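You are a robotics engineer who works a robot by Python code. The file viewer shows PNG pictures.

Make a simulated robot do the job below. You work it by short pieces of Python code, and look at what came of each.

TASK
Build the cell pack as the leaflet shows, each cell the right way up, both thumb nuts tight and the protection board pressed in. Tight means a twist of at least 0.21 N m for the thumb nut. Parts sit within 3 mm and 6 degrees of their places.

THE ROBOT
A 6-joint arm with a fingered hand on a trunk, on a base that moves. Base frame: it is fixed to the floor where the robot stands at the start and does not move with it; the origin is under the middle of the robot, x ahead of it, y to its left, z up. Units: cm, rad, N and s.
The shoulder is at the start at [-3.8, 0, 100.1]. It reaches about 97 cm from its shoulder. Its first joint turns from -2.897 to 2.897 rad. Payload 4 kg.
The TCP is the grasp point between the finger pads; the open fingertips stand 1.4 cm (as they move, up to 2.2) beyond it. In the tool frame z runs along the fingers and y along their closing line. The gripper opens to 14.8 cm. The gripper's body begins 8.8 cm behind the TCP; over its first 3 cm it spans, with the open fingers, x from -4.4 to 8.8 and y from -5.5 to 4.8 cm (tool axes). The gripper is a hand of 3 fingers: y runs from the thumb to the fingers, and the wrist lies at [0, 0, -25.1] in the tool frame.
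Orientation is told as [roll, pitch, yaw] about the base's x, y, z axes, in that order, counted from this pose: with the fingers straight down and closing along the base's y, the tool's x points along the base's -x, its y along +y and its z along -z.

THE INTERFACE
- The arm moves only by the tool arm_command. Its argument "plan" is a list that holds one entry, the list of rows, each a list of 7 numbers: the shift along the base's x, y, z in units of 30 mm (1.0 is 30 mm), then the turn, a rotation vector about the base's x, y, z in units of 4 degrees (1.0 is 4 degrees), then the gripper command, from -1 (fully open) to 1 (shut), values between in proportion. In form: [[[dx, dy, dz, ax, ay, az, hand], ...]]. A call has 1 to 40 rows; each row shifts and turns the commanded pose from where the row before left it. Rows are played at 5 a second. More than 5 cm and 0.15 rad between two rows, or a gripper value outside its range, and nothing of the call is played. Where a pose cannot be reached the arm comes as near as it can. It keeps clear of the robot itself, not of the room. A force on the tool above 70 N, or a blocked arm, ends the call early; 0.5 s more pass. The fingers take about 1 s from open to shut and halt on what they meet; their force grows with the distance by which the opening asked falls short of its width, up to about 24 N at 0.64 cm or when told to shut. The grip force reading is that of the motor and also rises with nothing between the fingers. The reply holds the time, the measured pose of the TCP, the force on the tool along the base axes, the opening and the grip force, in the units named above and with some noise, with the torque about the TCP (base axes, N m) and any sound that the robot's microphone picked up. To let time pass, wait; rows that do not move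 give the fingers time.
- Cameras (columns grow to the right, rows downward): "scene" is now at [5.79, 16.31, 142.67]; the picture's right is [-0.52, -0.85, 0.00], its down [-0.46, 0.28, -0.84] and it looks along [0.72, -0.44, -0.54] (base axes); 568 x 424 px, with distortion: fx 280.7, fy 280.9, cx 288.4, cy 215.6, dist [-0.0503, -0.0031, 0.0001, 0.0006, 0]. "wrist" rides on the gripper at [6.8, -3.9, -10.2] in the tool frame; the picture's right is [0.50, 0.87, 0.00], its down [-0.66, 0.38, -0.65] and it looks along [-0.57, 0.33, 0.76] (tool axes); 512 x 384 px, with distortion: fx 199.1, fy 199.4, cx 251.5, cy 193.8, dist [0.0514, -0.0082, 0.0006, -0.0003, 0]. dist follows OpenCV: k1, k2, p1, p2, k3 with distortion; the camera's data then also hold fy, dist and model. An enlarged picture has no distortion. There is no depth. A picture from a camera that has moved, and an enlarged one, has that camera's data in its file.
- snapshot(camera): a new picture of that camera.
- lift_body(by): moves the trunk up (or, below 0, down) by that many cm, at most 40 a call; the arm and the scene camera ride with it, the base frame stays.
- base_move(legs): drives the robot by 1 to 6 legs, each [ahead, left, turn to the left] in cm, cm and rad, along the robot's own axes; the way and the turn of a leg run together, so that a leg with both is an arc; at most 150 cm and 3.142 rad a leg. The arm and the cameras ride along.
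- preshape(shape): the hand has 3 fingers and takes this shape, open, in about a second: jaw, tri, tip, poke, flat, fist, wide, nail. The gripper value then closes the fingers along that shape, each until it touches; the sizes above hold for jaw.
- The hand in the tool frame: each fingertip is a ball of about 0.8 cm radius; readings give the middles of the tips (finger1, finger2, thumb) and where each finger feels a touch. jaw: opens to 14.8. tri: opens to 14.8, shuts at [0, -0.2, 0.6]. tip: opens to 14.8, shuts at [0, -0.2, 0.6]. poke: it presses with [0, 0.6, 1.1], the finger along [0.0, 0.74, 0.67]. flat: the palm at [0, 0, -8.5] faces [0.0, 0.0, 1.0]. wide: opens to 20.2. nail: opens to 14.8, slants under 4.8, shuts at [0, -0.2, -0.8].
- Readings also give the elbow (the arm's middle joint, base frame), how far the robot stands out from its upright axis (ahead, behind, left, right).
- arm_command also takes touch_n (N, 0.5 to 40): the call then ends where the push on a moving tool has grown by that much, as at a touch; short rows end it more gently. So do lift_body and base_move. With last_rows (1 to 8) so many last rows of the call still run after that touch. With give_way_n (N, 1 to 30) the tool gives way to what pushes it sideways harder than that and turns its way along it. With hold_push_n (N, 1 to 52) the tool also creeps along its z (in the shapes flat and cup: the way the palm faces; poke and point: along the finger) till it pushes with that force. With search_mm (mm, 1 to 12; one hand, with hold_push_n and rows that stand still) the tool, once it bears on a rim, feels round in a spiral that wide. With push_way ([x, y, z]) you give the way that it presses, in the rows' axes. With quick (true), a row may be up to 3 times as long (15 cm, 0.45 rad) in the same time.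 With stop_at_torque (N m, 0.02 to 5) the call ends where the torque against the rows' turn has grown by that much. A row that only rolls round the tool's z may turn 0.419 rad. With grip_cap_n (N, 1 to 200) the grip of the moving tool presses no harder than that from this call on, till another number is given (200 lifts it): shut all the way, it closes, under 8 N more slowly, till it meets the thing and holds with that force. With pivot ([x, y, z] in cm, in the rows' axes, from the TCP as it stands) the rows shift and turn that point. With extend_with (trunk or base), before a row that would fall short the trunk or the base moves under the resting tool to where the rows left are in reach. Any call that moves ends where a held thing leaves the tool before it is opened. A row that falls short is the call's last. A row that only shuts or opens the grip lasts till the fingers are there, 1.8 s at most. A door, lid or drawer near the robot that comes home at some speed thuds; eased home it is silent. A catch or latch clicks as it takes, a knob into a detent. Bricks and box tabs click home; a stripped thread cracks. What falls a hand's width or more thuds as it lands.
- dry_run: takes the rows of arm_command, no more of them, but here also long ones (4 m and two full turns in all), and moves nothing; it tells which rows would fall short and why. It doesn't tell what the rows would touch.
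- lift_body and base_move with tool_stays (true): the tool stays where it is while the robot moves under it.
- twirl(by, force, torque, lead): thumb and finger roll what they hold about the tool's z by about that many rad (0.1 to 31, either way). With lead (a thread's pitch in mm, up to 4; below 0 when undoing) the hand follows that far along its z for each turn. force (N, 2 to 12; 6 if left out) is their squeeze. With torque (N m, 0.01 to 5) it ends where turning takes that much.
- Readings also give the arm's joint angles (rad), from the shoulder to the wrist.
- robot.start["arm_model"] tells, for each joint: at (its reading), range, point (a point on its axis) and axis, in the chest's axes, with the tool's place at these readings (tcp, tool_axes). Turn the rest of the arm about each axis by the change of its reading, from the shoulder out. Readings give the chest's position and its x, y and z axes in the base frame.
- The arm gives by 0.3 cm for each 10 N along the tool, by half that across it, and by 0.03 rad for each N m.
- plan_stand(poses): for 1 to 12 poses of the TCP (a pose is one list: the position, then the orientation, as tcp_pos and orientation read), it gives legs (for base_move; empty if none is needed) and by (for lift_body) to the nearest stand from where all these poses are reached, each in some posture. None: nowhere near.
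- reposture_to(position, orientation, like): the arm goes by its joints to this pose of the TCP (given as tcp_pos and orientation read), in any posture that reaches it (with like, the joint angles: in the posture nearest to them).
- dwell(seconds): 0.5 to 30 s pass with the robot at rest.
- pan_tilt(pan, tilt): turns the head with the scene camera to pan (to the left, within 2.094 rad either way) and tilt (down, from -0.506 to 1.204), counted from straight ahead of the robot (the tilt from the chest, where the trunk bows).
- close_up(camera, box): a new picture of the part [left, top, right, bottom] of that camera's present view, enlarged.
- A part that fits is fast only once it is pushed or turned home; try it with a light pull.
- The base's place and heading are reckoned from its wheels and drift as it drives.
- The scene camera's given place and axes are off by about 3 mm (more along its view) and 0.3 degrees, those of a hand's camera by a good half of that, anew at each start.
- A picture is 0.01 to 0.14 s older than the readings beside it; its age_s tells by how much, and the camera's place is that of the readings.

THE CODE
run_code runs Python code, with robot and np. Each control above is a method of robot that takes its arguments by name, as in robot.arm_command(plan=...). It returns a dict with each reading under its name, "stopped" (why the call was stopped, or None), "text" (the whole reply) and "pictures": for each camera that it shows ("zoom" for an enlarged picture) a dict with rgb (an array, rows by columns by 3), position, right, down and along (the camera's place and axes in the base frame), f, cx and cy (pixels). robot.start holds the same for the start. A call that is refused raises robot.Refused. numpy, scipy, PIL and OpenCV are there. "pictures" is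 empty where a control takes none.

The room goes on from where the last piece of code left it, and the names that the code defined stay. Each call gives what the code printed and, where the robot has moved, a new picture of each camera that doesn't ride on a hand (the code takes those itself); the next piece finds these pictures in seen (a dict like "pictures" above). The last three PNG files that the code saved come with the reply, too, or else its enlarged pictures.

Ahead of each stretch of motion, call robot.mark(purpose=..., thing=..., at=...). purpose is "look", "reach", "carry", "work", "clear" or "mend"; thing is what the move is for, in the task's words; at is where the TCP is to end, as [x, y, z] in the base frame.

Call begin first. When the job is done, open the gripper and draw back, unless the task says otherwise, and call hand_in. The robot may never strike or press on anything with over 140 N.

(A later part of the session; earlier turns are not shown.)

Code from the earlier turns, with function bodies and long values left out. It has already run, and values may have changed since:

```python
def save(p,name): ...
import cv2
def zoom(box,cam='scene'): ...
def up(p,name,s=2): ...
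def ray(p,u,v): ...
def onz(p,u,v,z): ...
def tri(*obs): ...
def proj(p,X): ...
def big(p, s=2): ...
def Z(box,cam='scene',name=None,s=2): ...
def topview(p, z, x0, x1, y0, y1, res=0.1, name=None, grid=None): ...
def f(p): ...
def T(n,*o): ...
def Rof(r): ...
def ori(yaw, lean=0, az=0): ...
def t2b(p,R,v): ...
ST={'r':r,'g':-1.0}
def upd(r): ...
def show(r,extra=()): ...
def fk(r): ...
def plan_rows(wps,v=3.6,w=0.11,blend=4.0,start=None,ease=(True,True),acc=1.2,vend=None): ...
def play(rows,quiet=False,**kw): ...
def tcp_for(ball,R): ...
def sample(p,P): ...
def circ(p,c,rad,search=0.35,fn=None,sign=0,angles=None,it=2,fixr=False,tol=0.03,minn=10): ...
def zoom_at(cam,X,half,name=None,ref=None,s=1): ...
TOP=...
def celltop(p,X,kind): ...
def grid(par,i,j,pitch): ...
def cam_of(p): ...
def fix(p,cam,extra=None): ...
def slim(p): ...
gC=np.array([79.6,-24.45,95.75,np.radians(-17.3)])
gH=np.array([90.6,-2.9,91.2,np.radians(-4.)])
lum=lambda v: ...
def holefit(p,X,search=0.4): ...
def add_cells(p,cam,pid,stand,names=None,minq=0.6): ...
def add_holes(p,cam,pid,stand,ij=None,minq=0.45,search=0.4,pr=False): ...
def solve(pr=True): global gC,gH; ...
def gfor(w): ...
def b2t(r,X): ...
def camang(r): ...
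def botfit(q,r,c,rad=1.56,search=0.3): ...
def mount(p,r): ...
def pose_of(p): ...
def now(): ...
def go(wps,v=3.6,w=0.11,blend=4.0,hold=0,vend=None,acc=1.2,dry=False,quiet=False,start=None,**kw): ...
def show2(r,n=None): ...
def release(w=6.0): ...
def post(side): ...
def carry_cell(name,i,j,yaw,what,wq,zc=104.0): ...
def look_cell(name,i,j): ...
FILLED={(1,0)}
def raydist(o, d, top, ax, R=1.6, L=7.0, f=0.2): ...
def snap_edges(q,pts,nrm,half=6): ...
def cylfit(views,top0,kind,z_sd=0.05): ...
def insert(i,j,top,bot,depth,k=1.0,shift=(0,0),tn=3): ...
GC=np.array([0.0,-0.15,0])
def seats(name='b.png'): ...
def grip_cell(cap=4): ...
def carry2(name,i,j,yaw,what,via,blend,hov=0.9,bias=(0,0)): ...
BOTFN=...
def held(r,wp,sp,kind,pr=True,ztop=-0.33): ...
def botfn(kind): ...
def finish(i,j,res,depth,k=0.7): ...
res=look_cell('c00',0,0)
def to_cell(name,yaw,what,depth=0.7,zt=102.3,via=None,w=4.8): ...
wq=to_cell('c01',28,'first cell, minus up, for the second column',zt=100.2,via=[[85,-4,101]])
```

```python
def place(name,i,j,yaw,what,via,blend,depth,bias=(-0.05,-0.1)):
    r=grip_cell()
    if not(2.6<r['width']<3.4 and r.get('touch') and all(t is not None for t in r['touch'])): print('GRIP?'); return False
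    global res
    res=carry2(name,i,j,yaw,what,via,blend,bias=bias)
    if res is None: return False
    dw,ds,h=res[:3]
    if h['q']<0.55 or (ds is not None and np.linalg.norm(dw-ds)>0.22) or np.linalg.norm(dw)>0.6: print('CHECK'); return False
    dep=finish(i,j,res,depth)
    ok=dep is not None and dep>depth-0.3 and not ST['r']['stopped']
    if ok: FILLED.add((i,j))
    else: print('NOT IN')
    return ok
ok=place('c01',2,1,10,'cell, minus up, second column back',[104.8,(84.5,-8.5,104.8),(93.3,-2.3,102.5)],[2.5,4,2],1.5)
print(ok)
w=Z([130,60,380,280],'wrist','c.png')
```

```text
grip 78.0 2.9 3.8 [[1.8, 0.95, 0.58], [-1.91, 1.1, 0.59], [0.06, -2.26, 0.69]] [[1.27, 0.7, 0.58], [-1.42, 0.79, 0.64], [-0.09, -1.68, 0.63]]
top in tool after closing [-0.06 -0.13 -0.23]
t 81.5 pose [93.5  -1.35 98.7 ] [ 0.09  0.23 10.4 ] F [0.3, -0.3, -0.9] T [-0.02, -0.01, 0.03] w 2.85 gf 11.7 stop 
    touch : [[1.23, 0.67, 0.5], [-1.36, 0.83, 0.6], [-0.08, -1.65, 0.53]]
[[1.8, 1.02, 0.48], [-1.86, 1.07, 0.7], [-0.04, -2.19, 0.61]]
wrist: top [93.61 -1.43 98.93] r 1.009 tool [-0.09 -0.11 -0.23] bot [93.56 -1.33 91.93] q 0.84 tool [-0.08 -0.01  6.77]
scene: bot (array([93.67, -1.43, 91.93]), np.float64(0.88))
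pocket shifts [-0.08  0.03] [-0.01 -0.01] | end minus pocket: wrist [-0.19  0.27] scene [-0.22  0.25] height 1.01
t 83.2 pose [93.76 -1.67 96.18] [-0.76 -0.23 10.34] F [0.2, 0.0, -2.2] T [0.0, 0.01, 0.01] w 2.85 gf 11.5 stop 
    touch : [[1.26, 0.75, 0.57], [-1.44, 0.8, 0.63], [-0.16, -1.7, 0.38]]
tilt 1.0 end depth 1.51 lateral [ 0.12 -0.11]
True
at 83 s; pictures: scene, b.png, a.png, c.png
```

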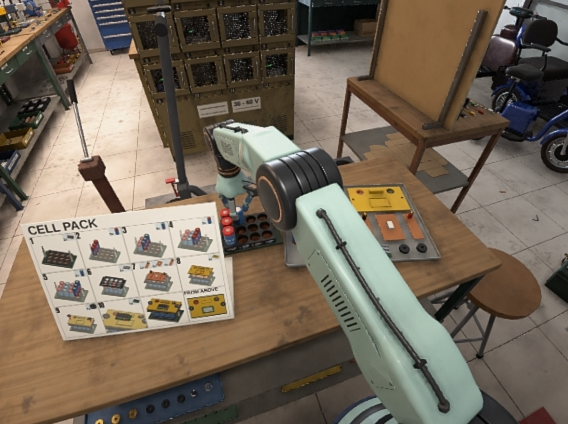

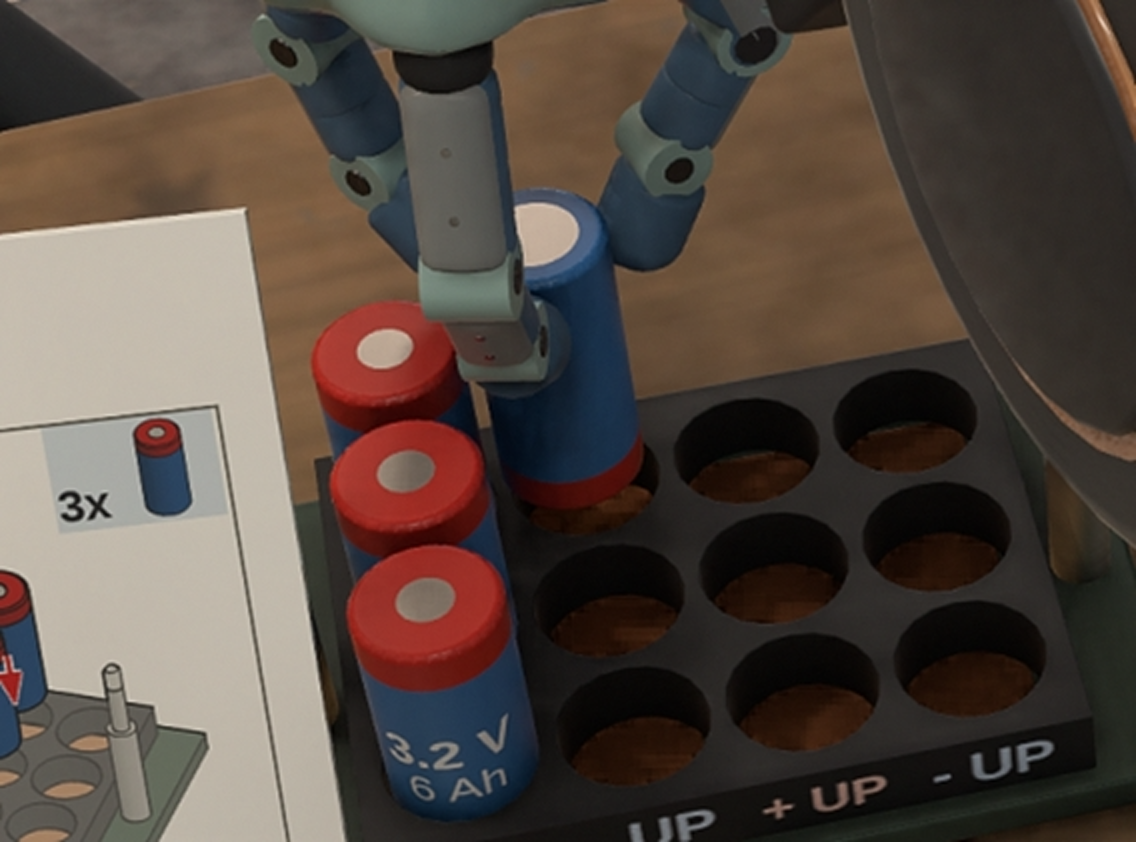

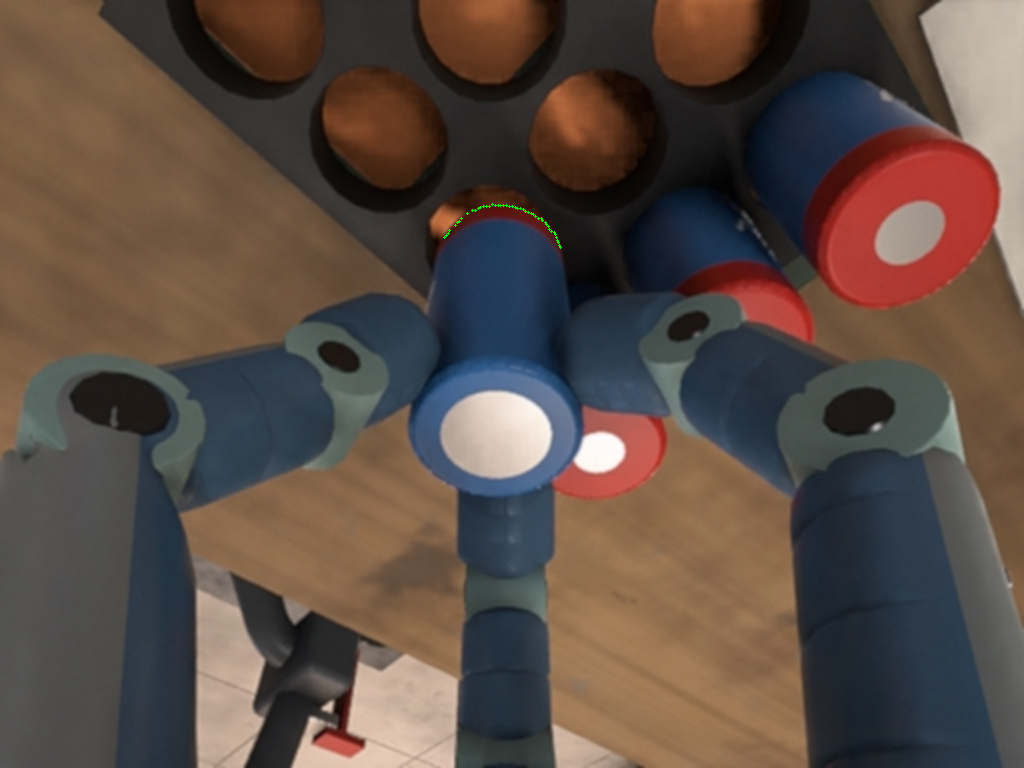

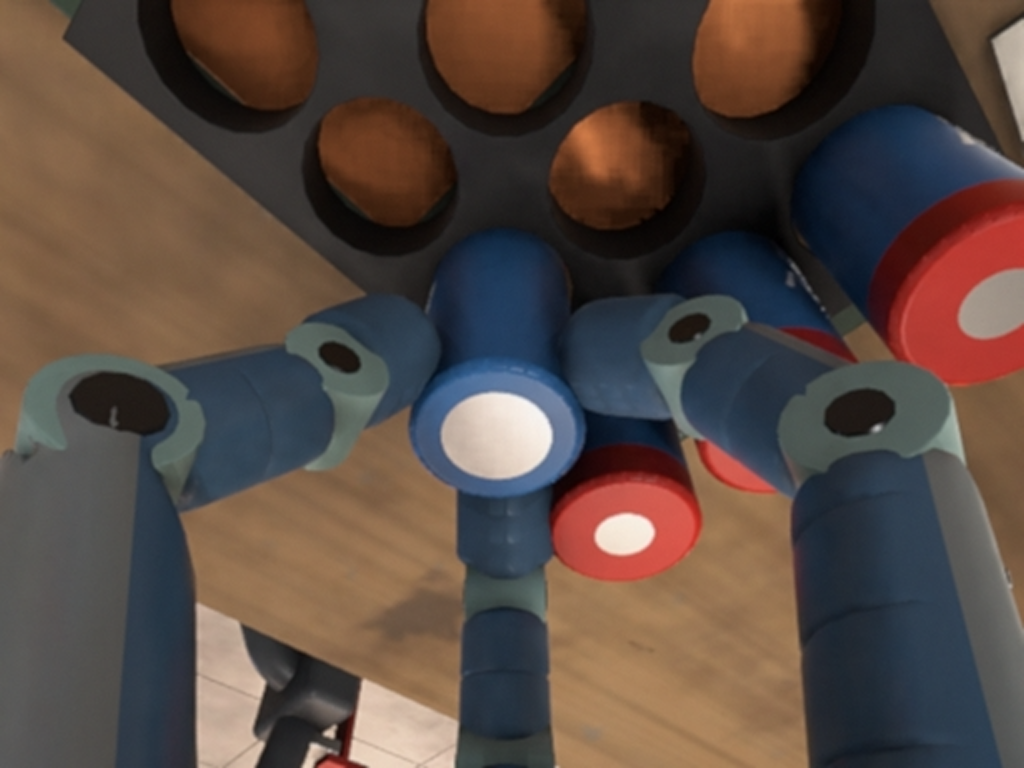

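```python
def clear_mark():
    p=now()['tcp_pos']; robot.mark(purpose='clear',thing='cell',at=[p[0],p[1],102.3])
clear_mark(); release(4.4)
wq=to_cell('c02',10,'second cell, minus up, for the second column',w=4.4)
s=seats('c.png')
ok=place('c02',1,1,10,'cell, minus up, second column middle',[104.8,(89.3,-2.2,104.3)],[2.5,2.2],0.9)
print(ok)
w=Z([130,60,380,280],'wrist','b.png')
```

```text
open 4.42 [[2.55, 1.49, 0.6], [-2.59, 1.52, 0.58], [0.03, -3.01, 0.61]] None []
t 87.5 pose [ 73.42 -25.19  95.01] [0.02 0.09 9.97] F [-0.4, -0.6, -0.4] T [-0.04, 0.05, 0.03] w 4.4 gf 0.1 stop 
cell top in tool [-0.26 -0.3  -0.35] vs grid [0.01 0.06 0.  ] 1.0 [[2.55, 1.49, 0.6], [-2.59, 1.52, 0.58], [0.03, -3.01, 0.61]] None
(0, 0) (array([ 0.05, -0.04]), np.float64(1.0)); (1, 0) (array([ 0.04, -0.04]), np.float64(1.0)); (2, 0) (array([0.11, 0.01]), np.float64(1.0)); (2, 1) (array([ 0.13, -0.03]), np.float64(1.0)); 
grip 88.6 3.02 3.1 [[1.69, 1.0, 0.59], [-1.87, 1.05, 0.5], [-0.01, -2.54, 0.61]] [[1.19, 0.64, 0.62], [-1.32, 0.68, 0.57], [-0.09, -1.94, 0.64]]
top in tool after closing [-0.22 -0.25 -0.3 ]
t 92.3 pose [90.22 -1.44 98.56] [0.   0.01 9.86] F [0.1, -0.7, -1.3] T [0.02, -0.01, 0.01] w 2.99 gf 12.1 stop 
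    touch : [[1.17, 0.7, 0.57], [-1.34, 0.78, 0.52], [-0.1, -1.89, 0.52]]
[[1.75, 0.87, 0.53], [-1.76, 1.03, 0.55], [0.01, -2.39, 0.52]]
wrist: top [90.46 -1.63 98.86] r 1.024 tool [-0.21 -0.23 -0.3 ] bot [90.31 -1.65 91.86] q 0.82 tool [-0.05 -0.22  6.7 ]
scene: bot (array([90.44, -1.73, 91.86]), np.float64(0.91))
pocket shifts [ 0.05 -0.02] [-0.   -0.01] | end minus pocket: wrist [ 0.12 -0.34] scene [ 0.23 -0.39] height 0.94
t 93.9 pose [89.92 -1.   96.87] [ 0.28 -1.01  9.83] F [0.1, -1.0, -1.5] T [0.01, -0.03, 0.0] w 2.98 gf 12.6 stop 
    touch : [[1.19, 0.57, 0.47], [-1.32, 0.85, 0.6], [-0.08, -1.89, 0.46]]
tilt 1.5 end depth 0.75 lateral [-0.02  0.1 ]
True
at 94 s; pictures: scene, c.png, a.png, b.png
```

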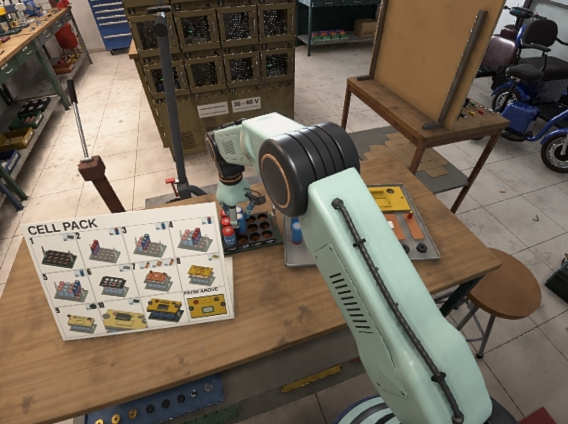

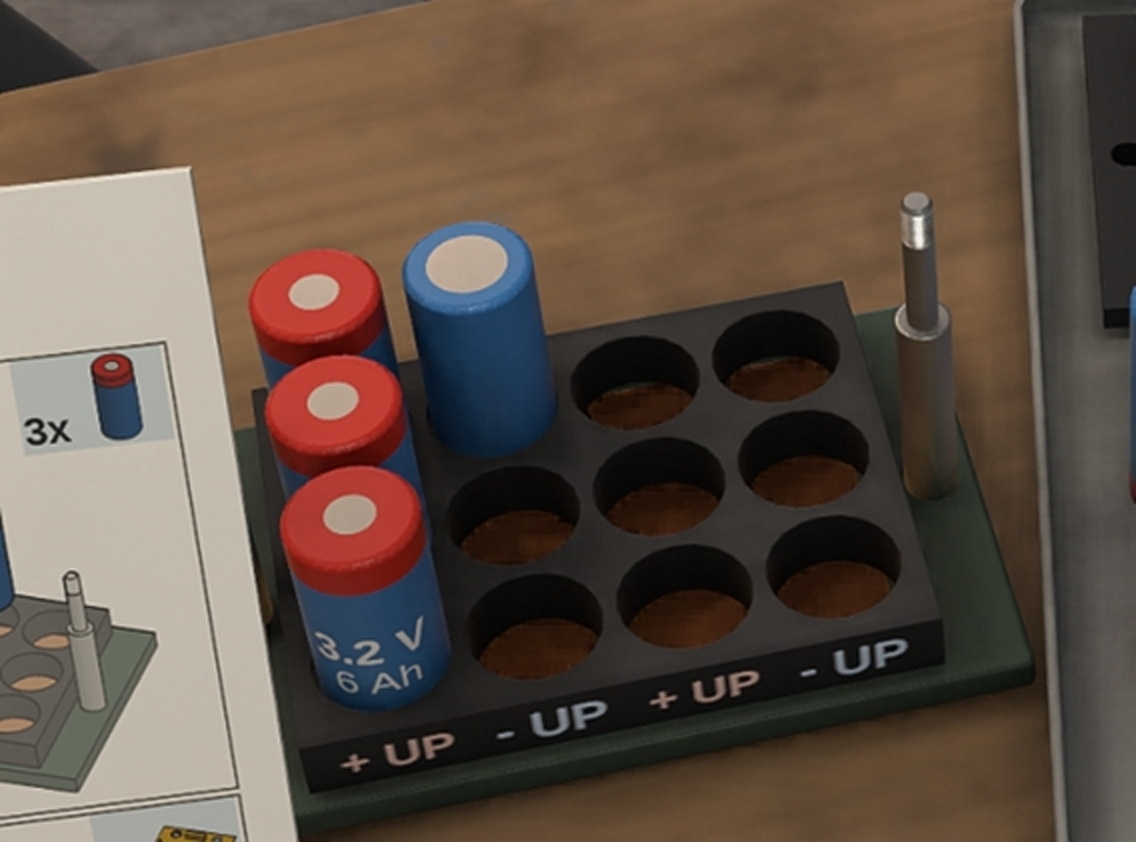

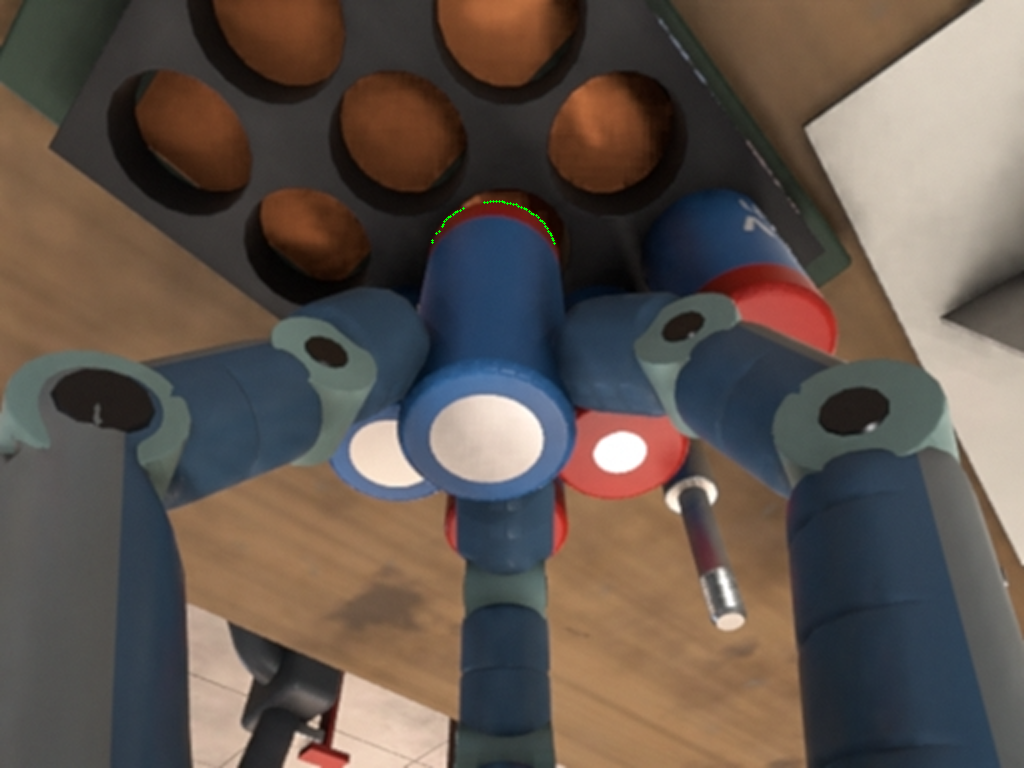

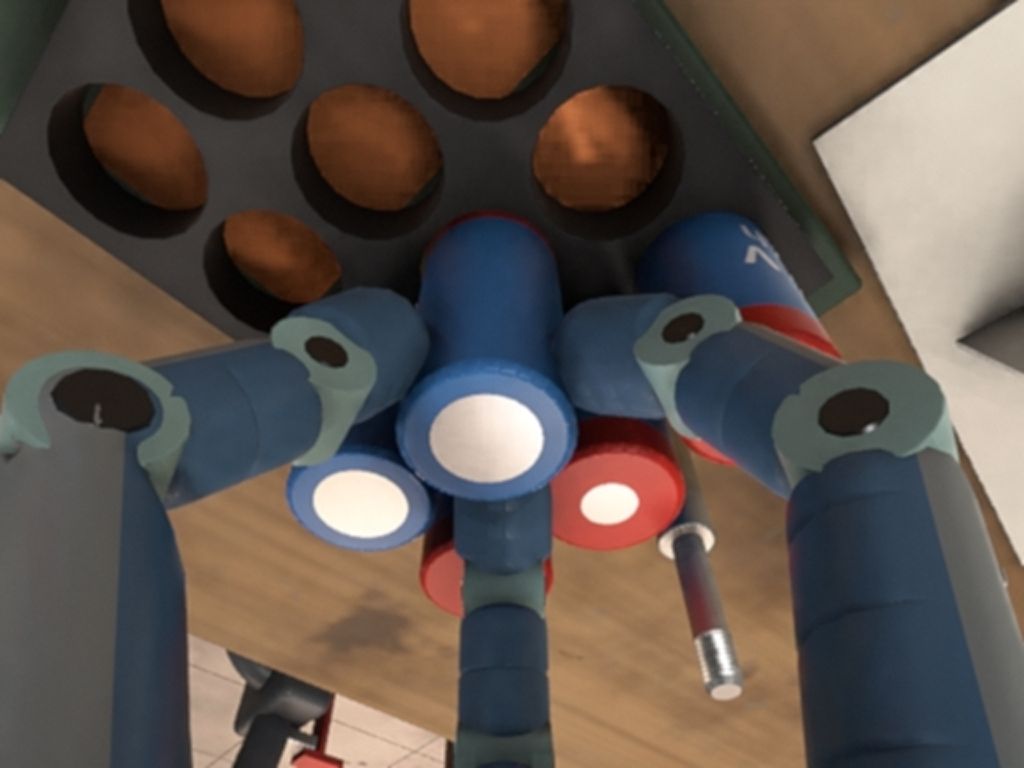

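```python
clear_mark(); r=release(4.3); print(r['ft_force'],r['text'].split('\n')[-1])
w=Z([130,60,380,280],'wrist','b.png')
o=celltop(fix(w,'wrist'),np.r_[grid(gH,1,1,3.7)[:2],96.1],'B'); print(o[0]-np.r_[grid(gH,1,1,3.7)[:2],96.1],o[1])
if abs(o[1]-1.0)<0.04:
    wq=to_cell('c10',28,'third cell, minus up, for the second column',w=4.3); save(wq,'a.png')
    s=seats('c.png')
```

```text
open 4.41 [[2.44, 1.37, 0.55], [-2.45, 1.38, 0.63], [0.03, -3.01, 0.57]] [None, [-3.13, 1.79, 0.55], None] []
[-0.5, -0.8, 0.6] head pan, tilt: [-0.351, 0.801]
[0.02 0.07 0.  ] 1.0178996547794616
t 97.4 pose [ 82.09 -16.53  95.16] [-0.11 -0.31 27.8 ] F [-0.1, -0.4, 0.1] T [0.0, 0.01, 0.0] w 4.36 gf 0.0 stop 
cell top in tool [ 0.03 -0.08 -0.2 ] vs grid [0.04 0.16 0.  ] 1.0 [[2.61, 1.5, 0.54], [-2.45, 1.54, 0.65], [0.03, -3.01, 0.57]] None
(0, 0) (array([ 0.05, -0.04]), np.float64(1.0)); (1, 0) (array([0.14, 0.04]), np.float64(1.0)); (1, 1) (array([0.07, 0.06]), np.float64(1.0)); (2, 0) (array([0.12, 0.01]), np.float64(1.0)); (2, 1) (array([ 0.13, -0.04]), np.float64(1.0));
at 97 s; pictures: scene, b.png, a.png, c.png
```

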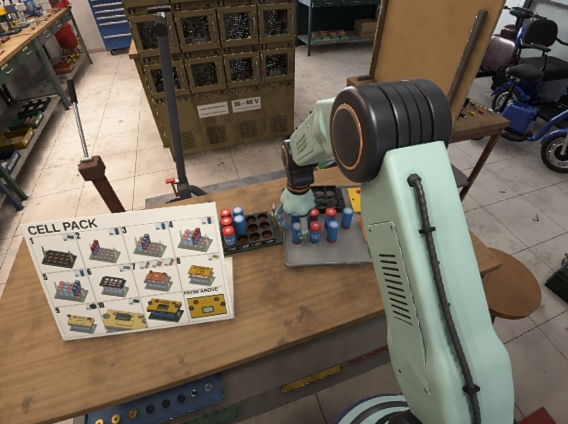

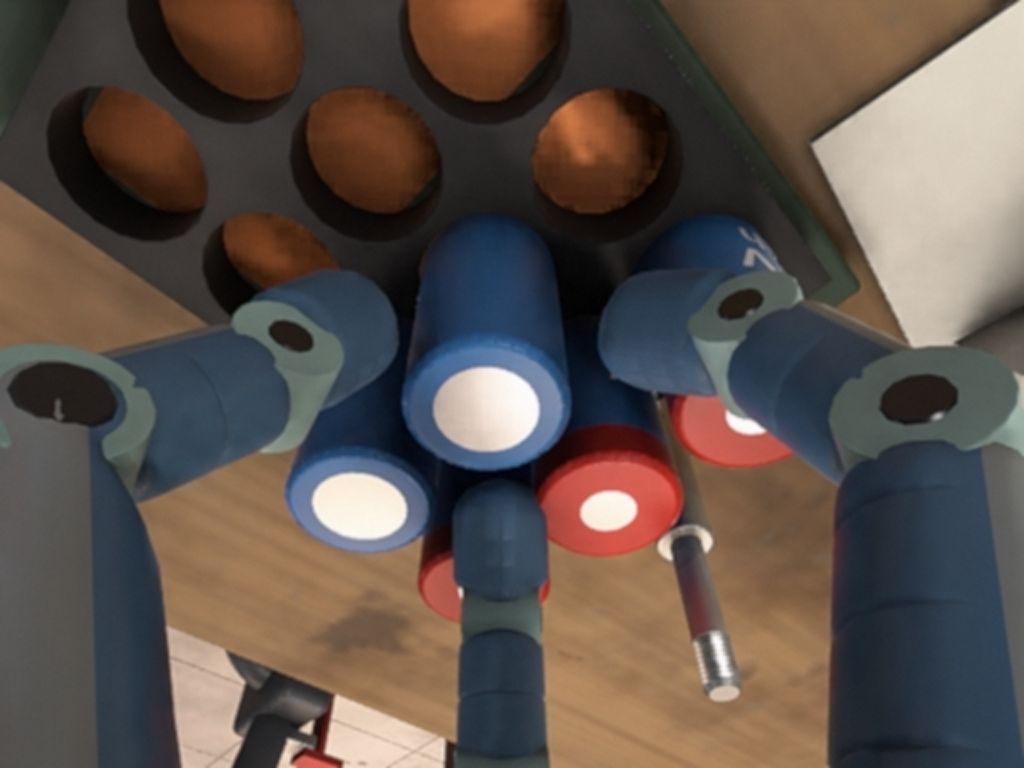

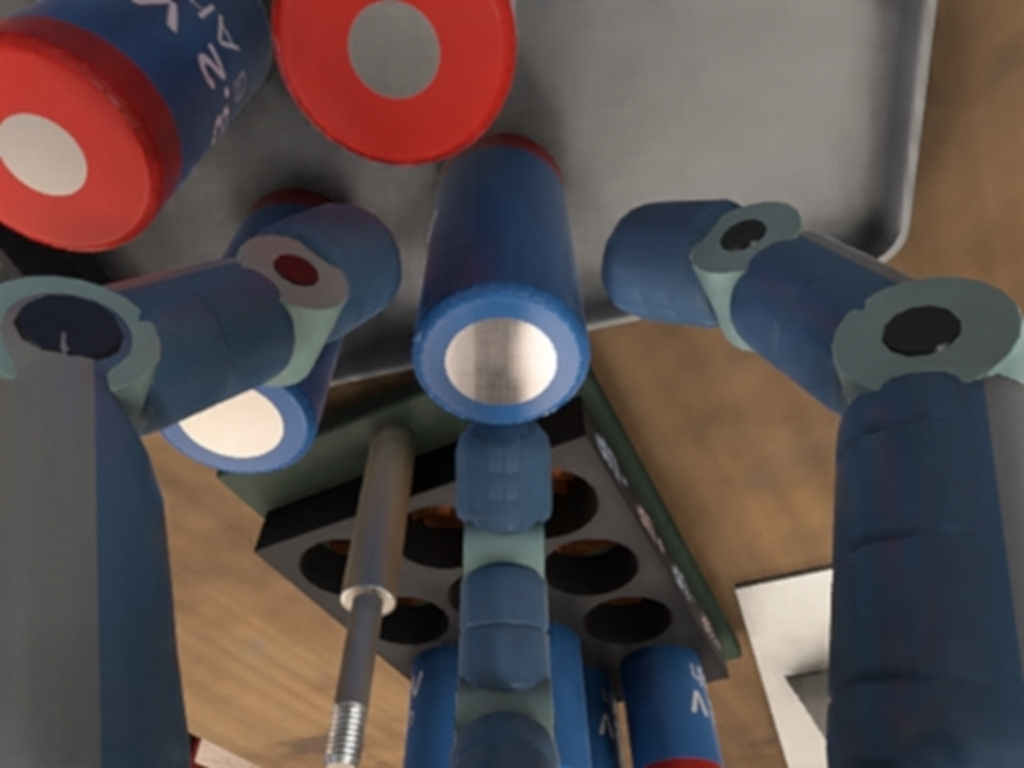

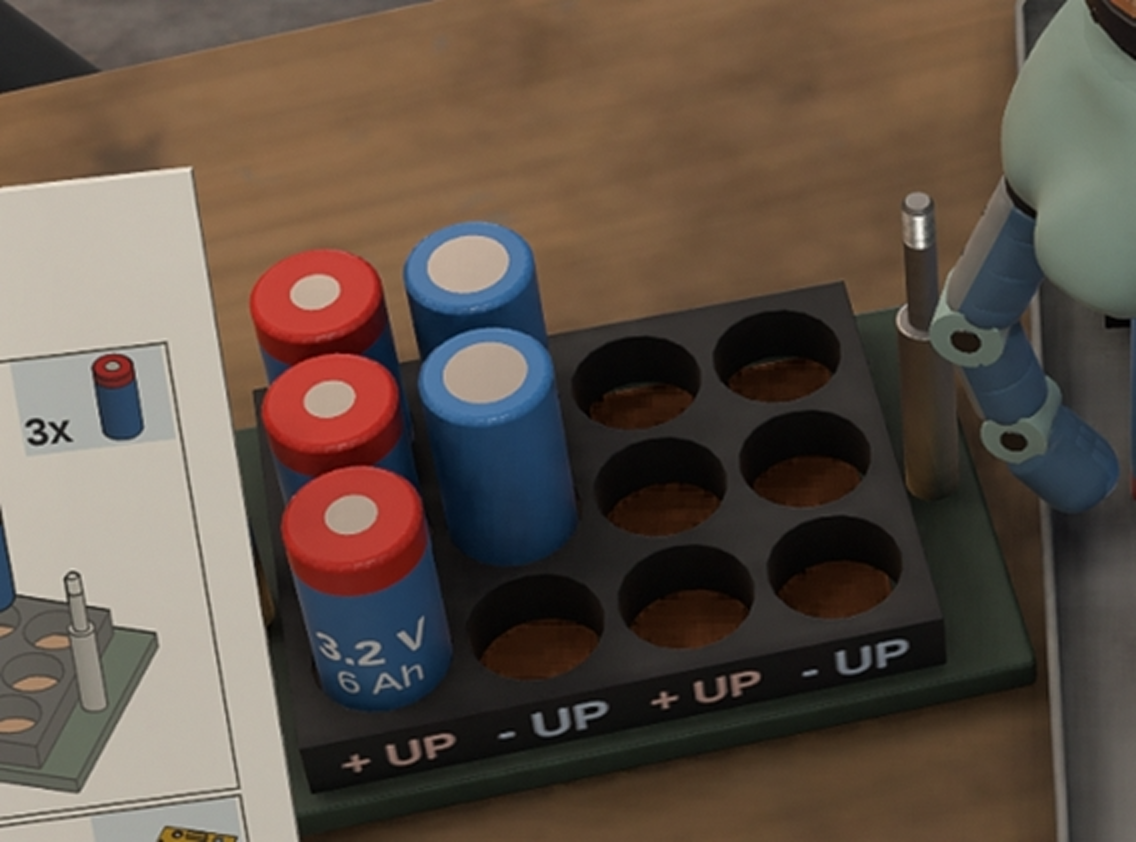

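```python
ok=place('c10',0,1,10,'cell, minus up, second column front',[104.8,(85.0,-5.5,103.8),(86.0,-1.7,100.3)],[2.5,3,1.5],0.9,bias=(-0.1,-0.1))
print(ok)
if ok:
    clear_mark(); r=release(4.0)
    wq=to_cell('c11',28,'first cell, plus up, for the third column',w=4.6,zt=101.5)
    s=seats('c.png')
```

```text
grip 98.7 2.77 3.8 [[1.96, 1.21, 0.63], [-1.86, 1.15, 0.62], [-0.01, -2.07, 0.62]] [[1.43, 0.8, 0.56], [-1.49, 0.71, 0.65], [0.16, -1.59, 0.67]]
top in tool after closing [ 0.02  0.08 -0.17]
t 101.3 pose [86.22 -1.04 98.45] [-0.1   0.31 10.27] F [0.0, 0.3, -0.9] T [-0.01, -0.01, 0.01] w 2.63 gf 12.2 stop 
    touch : [[1.54, 0.85, 0.6], [-1.34, 0.72, 0.57], [0.05, -1.65, 0.58]]
[[1.89, 1.13, 0.57], [-1.8, 1.04, 0.55], [-0.01, -2.07, 0.62]]
wrist: top [86.16 -1.   98.61] r 1.01 tool [ 0.05  0.05 -0.17] bot [86.08 -1.02 91.61] q 0.89 tool [0.09 0.06 6.83]
scene: bot (array([86.28, -1.12, 91.61]), np.float64(1.0))
pocket shifts [-0.05  0.02] [-0.02  0.  ] | end minus pocket: wrist [-0.33 -0.09] scene [-0.23 -0.14] height 0.69
t 102.7 pose [86.62 -0.94 96.97] [ 0.13 -0.48 10.23] F [0.2, 0.2, -1.3] T [0.0, 0.0, -0.02] w 2.64 gf 11.9 stop 
    touch : [[1.5, 0.83, 0.56], [-1.29, 0.67, 0.51], [0.07, -1.53, 0.65]]
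tilt 0.9 end depth 0.79 lateral [0.18 0.02]
True
open 4.14 [[2.5, 1.34, 0.58], [-2.48, 1.39, 0.6], [0.0, -2.87, 0.63]] None []
t 106.4 pose [ 80.18 -21.79  95.09] [ 0.18 -0.16 27.65] F [0.6, -0.3, -0.2] T [0.01, -0.04, -0.02] w 4.7 gf 0.1 stop 
cell top in tool [-0.21 -0.29 -0.26] vs grid [ 0.03 -0.02  0.  ] 1.0 [[2.76, 1.55, 0.61], [-2.74, 1.44, 0.58], [0.02, -3.07, 0.55]] None
(0, 0) (array([ 0.05, -0.05]), np.float64(1.0)); (0, 1) (array([ 0.04, -0.07]), np.float64(1.0)); (1, 0) (array([0.14, 0.04]), np.float64(1.0)); (1, 1) (array([0.07, 0.06]), np.float64(1.0)); (2, 0) (array([0.12, 0.01]), np.float64(1.0)); (2, 1) (array([ 0.13, -0.04]), np.float64(1.0));
at 106 s; pictures: scene, b.png, a.png, c.png
```

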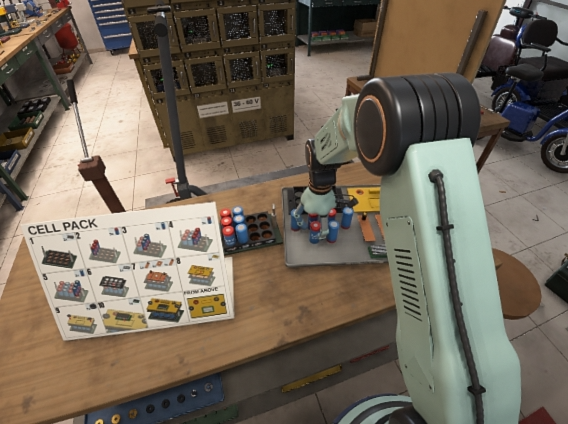

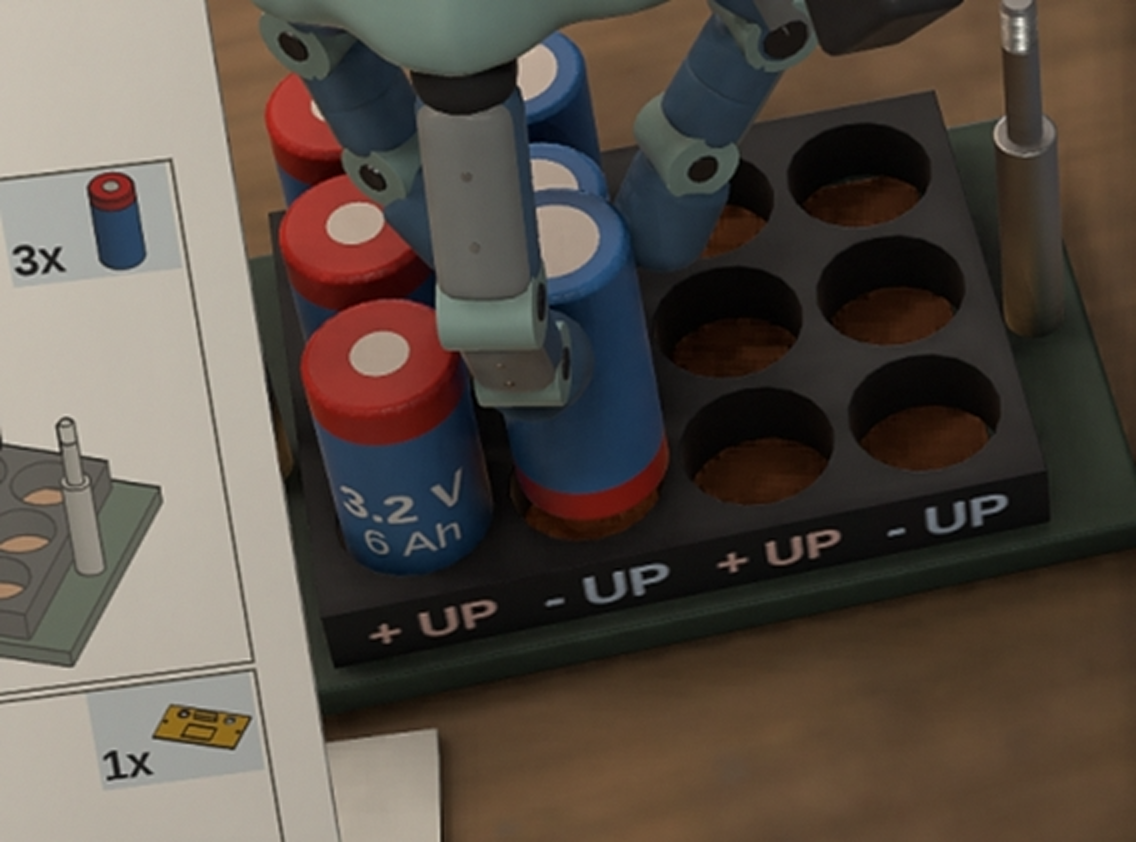

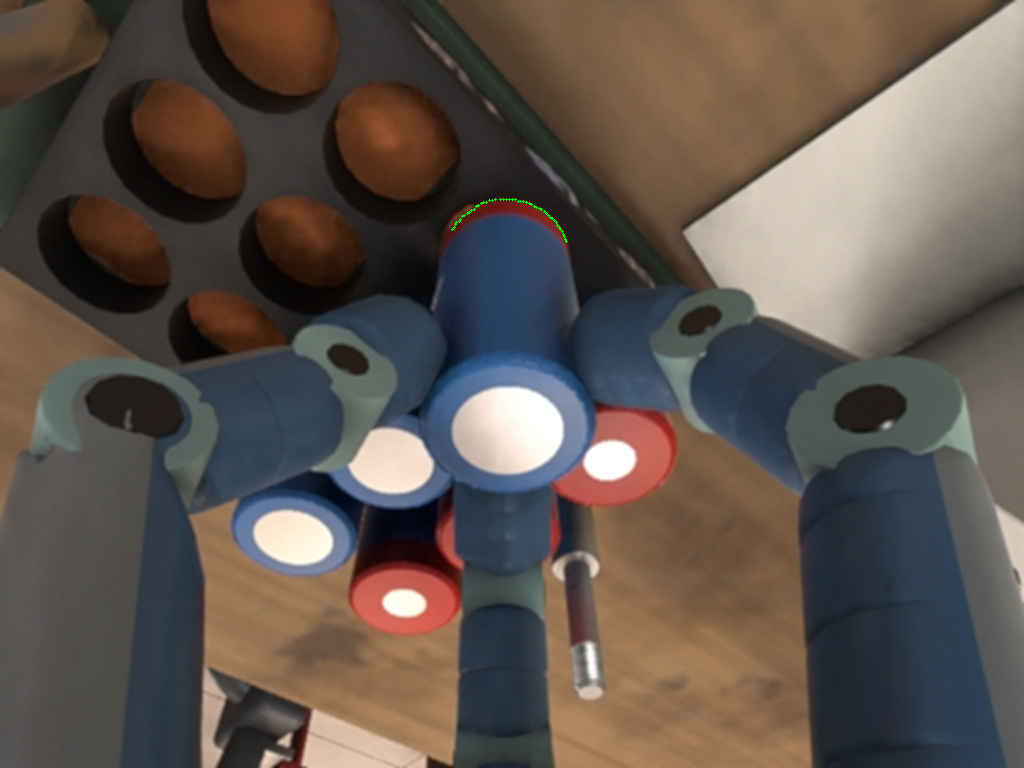

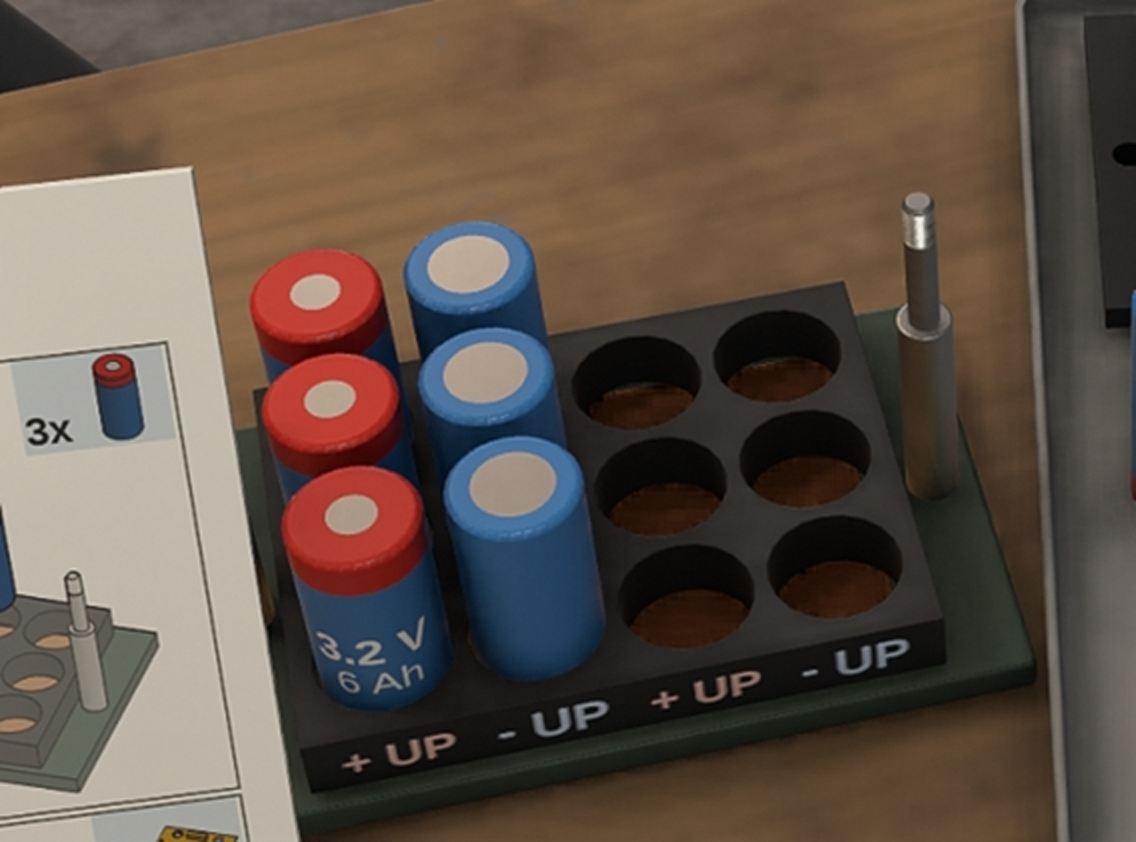

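```python
ok=place('c11',2,2,10,'cell, plus up, third column back',[106.5,(88.2,-11.9,107.7),(93.1,-5.9,106.5)],[3.0,2,2.2],1.5,bias=(0,-0.15))
print(ok)
if ok:
    clear_mark(); r=release(4.2)
    wq=to_cell('c21',13,'second cell, plus up, for the third column',w=4.2,depth=0.62,zt=102.8); save(wq,'a.png')
    s=seats('c.png')
```

```text
grip 107.7 3.0 2.5 [[1.69, 0.92, 0.53], [-1.94, 1.07, 0.58], [-0.14, -2.41, 0.65]] [[1.07, 0.62, 0.62], [-1.31, 0.82, 0.62], [-0.13, -1.82, 0.55]]
top in tool after closing [-0.24 -0.24 -0.23]
t 111.2 pose [93.4  -5.12 98.62] [0.05 0.34 9.81] F [-0.1, 0.1, -1.1] T [0.01, -0.02, -0.04] w 2.89 gf 11.6 stop 
    touch : [[1.09, 0.6, 0.53], [-1.4, 0.82, 0.63], [-0.22, -1.8, 0.46]]
[[1.52, 0.9, 0.4], [-1.7, 1.12, 0.61], [0.02, -2.23, 0.55]]
wrist: top [93.71 -5.32 98.86] r 0.613 tool [-0.26 -0.25 -0.24] bot [93.5  -5.24 91.86] q 0.91 tool [-0.11 -0.15  6.77]
scene: bot (array([93.6 , -5.41, 91.86]), np.float64(0.65))
pocket shifts [0.04 0.1 ] [ 0.01 -0.01] | end minus pocket: wrist [-0.04 -0.03] scene [ 0.04 -0.04] height 0.94
t 113.1 pose [93.1  -5.11 96.28] [-0.73 -0.94  9.9 ] F [-0.8, -0.6, -1.6] T [0.04, 0.01, -0.02] w 2.88 gf 12.2 stop 
    touch : [[1.11, 0.64, 0.64], [-1.42, 0.94, 0.55], [-0.1, -1.76, 0.47]]
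tilt 2.0 end depth 1.4 lateral [-0.15 -0.06]
True
open 4.25 [[2.48, 1.53, 0.52], [-2.49, 1.51, 0.66], [-0.04, -2.83, 0.61]] None []
t 116.9 pose [ 85.86 -23.37  95.13] [ 0.15 -0.11 12.89] F [0.4, 0.9, -0.3] T [-0.01, 0.03, 0.0] w 4.25 gf 0.0 stop 
cell top in tool [ 0.3  -0.08 -0.22] vs grid [-0.05 -0.    0.  ] 1.0 [[2.48, 1.53, 0.52], [-2.57, 1.56, 0.57], [-0.04, -2.83, 0.61]] None
(0, 0) (array([ 0.05, -0.05]), np.float64(1.0)); (0, 1) (array([ 0.03, -0.07]), np.float64(1.0)); (1, 0) (array([0.14, 0.04]), np.float64(1.0)); (1, 1) (array([0.06, 0.06]), np.float64(1.0)); (2, 0) (array([0.12, 0.01]), np.float64(1.0)); (2, 1) (array([0.14, 0.02]), np.float64(1.0)); (2, 2) (array([ 0.13, -0.01]), np.float64(1.0));
at 117 s; pictures: scene, b.png, a.png, c.png
```

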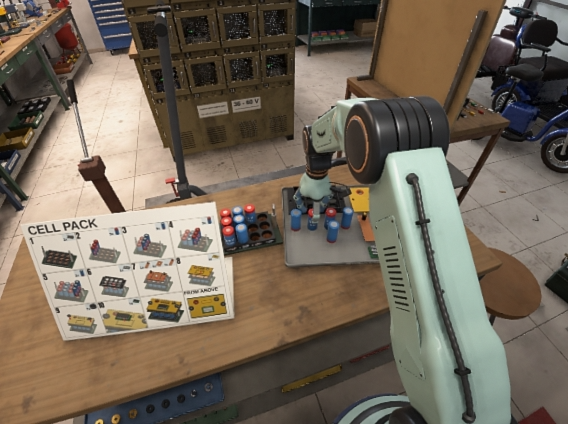

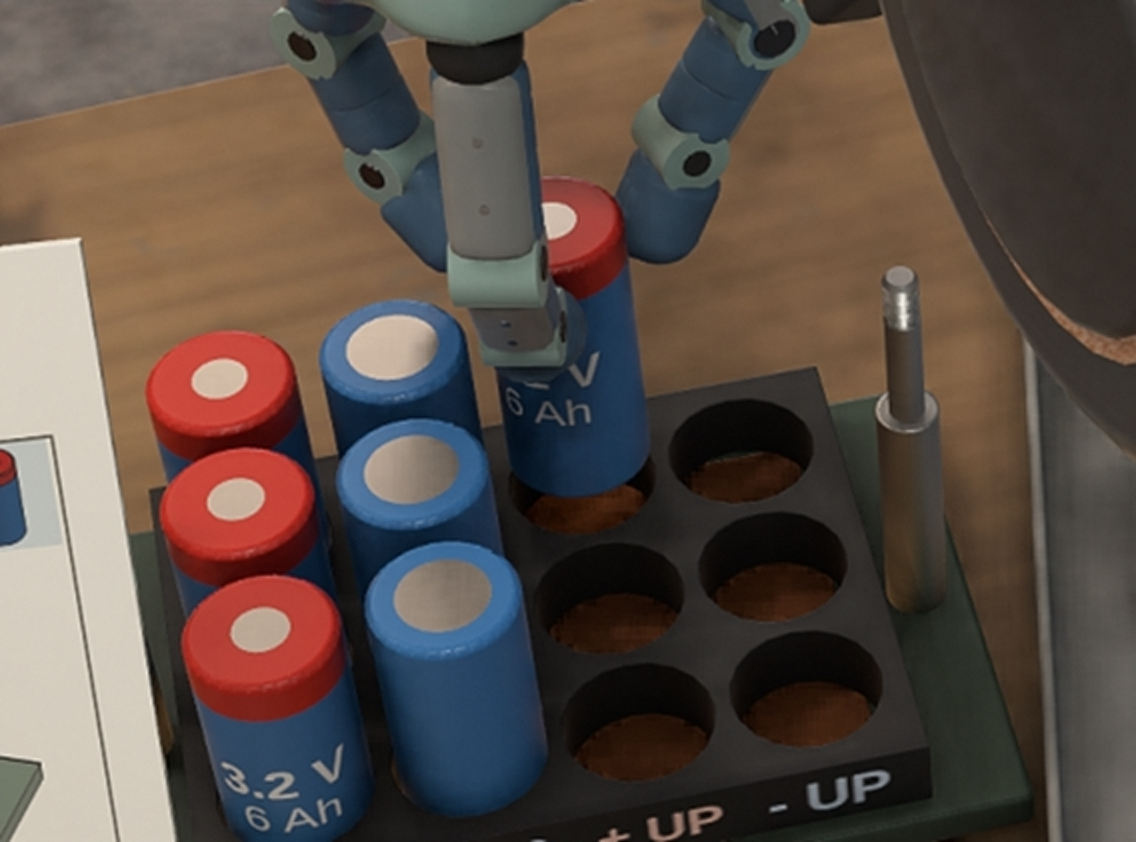

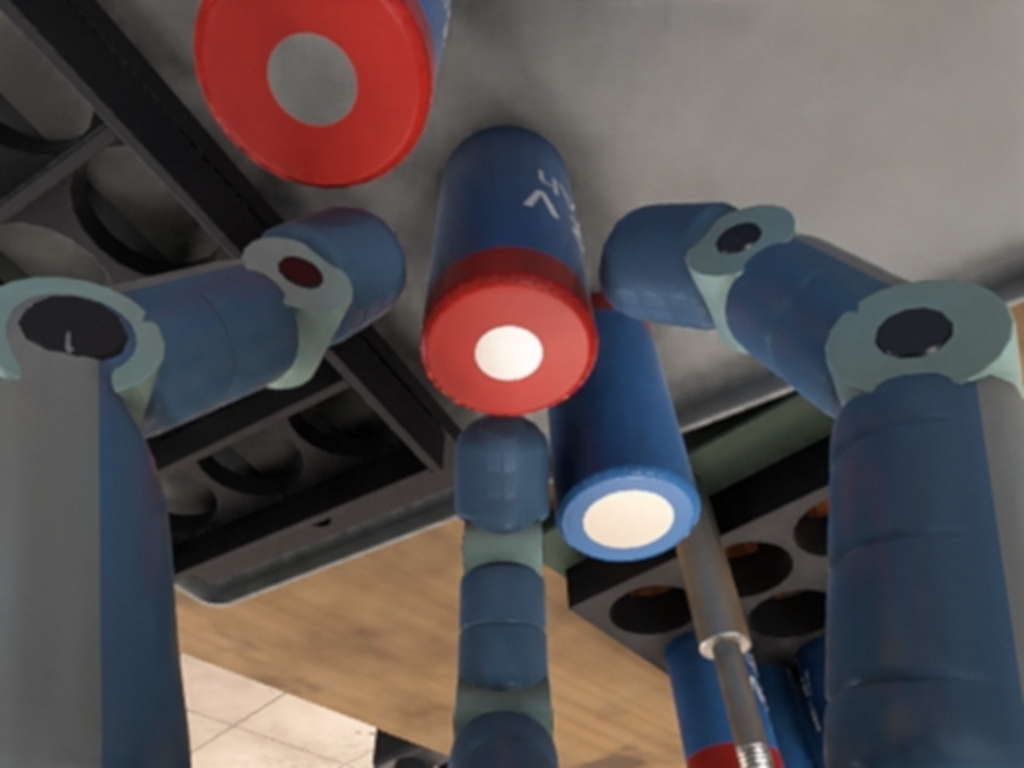

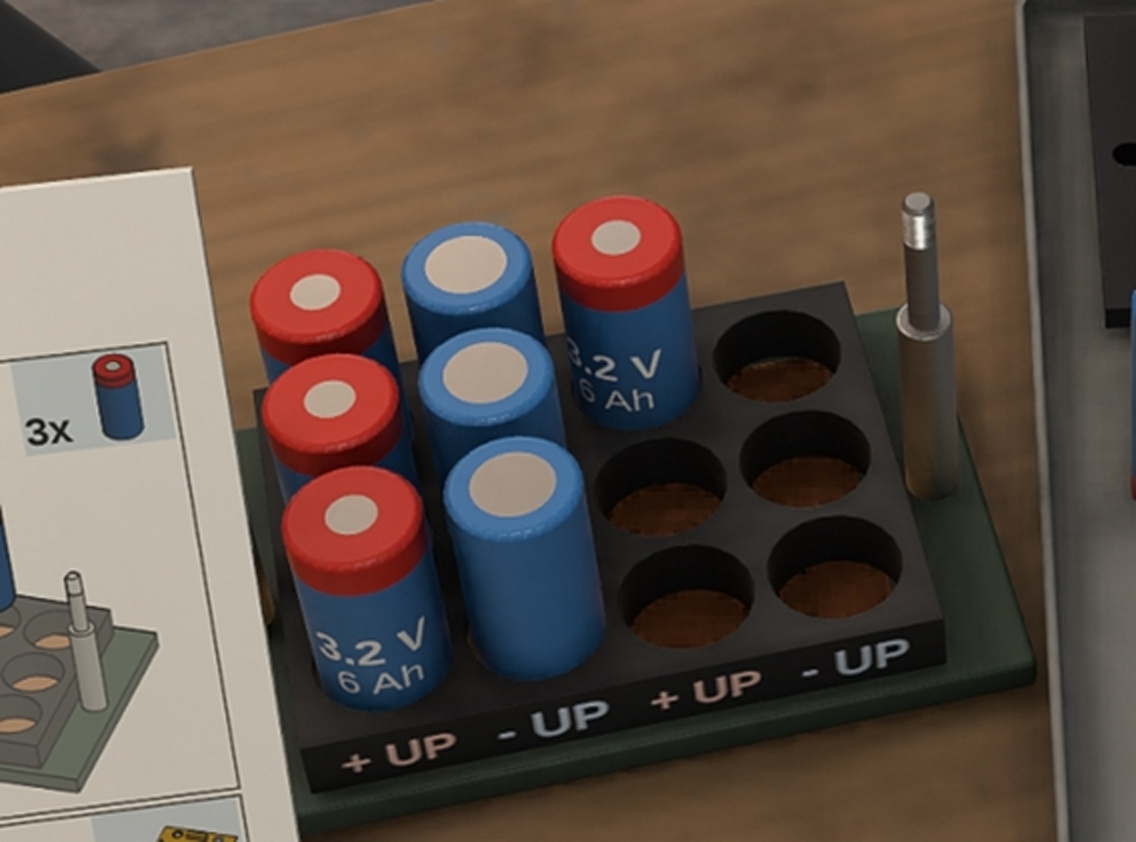

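```python
ok=place('c21',1,2,10,'cell, plus up, third column middle',[106.5,(88.2,-11.9,107.7),(89.5,-5.4,106.5)],[3.0,2,2.0],0.9,bias=(-0.1,-0.15))
print(ok)
if ok:
    clear_mark(); r=release(4.0)
    wq=to_cell('c22',50,'third cell, plus up, for the third column',w=4.6,zt=102.8); save(wq,'a.png')
    s=seats('c.png')
```

```text
grip 118.0 2.79 2.7 [[1.91, 1.19, 0.56], [-1.8, 0.98, 0.68], [0.03, -2.15, 0.59]] [[1.61, 0.77, 0.65], [-1.16, 0.7, 0.59], [-0.06, -1.6, 0.54]]
top in tool after closing [ 0.27 -0.06 -0.25]
t 121.2 pose [89.53 -4.84 98.61] [-0.04 -0.01 10.08] F [-0.8, 0.0, -1.5] T [0.06, 0.02, 0.01] w 2.65 gf 12.2 stop 
    touch : [[1.46, 0.92, 0.52], [-1.18, 0.68, 0.64], [0.03, -1.53, 0.58]]
[[1.89, 1.22, 0.5], [-1.67, 1.06, 0.63], [-0.02, -2.09, 0.63]]
wrist: top [89.3  -4.94 98.86] r 0.603 tool [ 0.24 -0.05 -0.25] bot [89.36 -4.91 91.86] q 0.86 tool [ 0.18 -0.03  6.75]
scene: bot (array([89.56, -4.94, 91.86]), np.float64(0.86))
pocket shifts [-0.14  0.02] [ 0.   -0.01] | end minus pocket: wrist [-0.31  0.05] scene [-0.32  0.08] height 0.94
t 122.8 pose [89.98 -5.16 96.99] [-0.06 -0.07 10.16] F [0.4, 0.6, -1.0] T [0.0, 0.04, -0.01] w 2.65 gf 12.0 stop 
    touch : [[1.49, 0.91, 0.56], [-1.15, 0.73, 0.58], [0.0, -1.61, 0.59]]
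tilt 0.3 end depth 0.67 lateral [ 0.12 -0.26]
True
open 3.93 [[2.43, 1.49, 0.61], [-2.44, 1.36, 0.59], [0.01, -2.83, 0.5]] [None, [-3.2, 1.9, 0.65], None] []
t 126.7 pose [ 83.98 -28.58  94.96] [ 0.31  0.1  50.08] F [-0.7, -0.7, -0.5] T [-0.01, -0.03, 0.0] w 4.53 gf 0.0 stop 
cell top in tool [ 0.11 -0.22 -0.4 ] vs grid [ 0.05 -0.13  0.  ] 1.0 [[2.68, 1.67, 0.62], [-2.79, 1.56, 0.59], [0.04, -3.04, 0.61]] None
(0, 0) (array([ 0.05, -0.05]), np.float64(1.0)); (0, 1) (array([ 0.03, -0.08]), np.float64(1.0)); (1, 0) (array([0.14, 0.04]), np.float64(1.0)); (1, 1) (array([0.06, 0.05]), np.float64(1.0)); (1, 2) (array([ 0.09, -0.07]), np.float64(1.0)); (2, 0) (array([ 0.12, -0.  ]), np.float64(1.0)); (2, 1) (array([0.14, 0.01]), np.float64(1.0)); (2, 2) (array([ 0.13, -0.02]), np.float64(1.0));
at 127 s; pictures: scene, b.png, a.png, c.png
```

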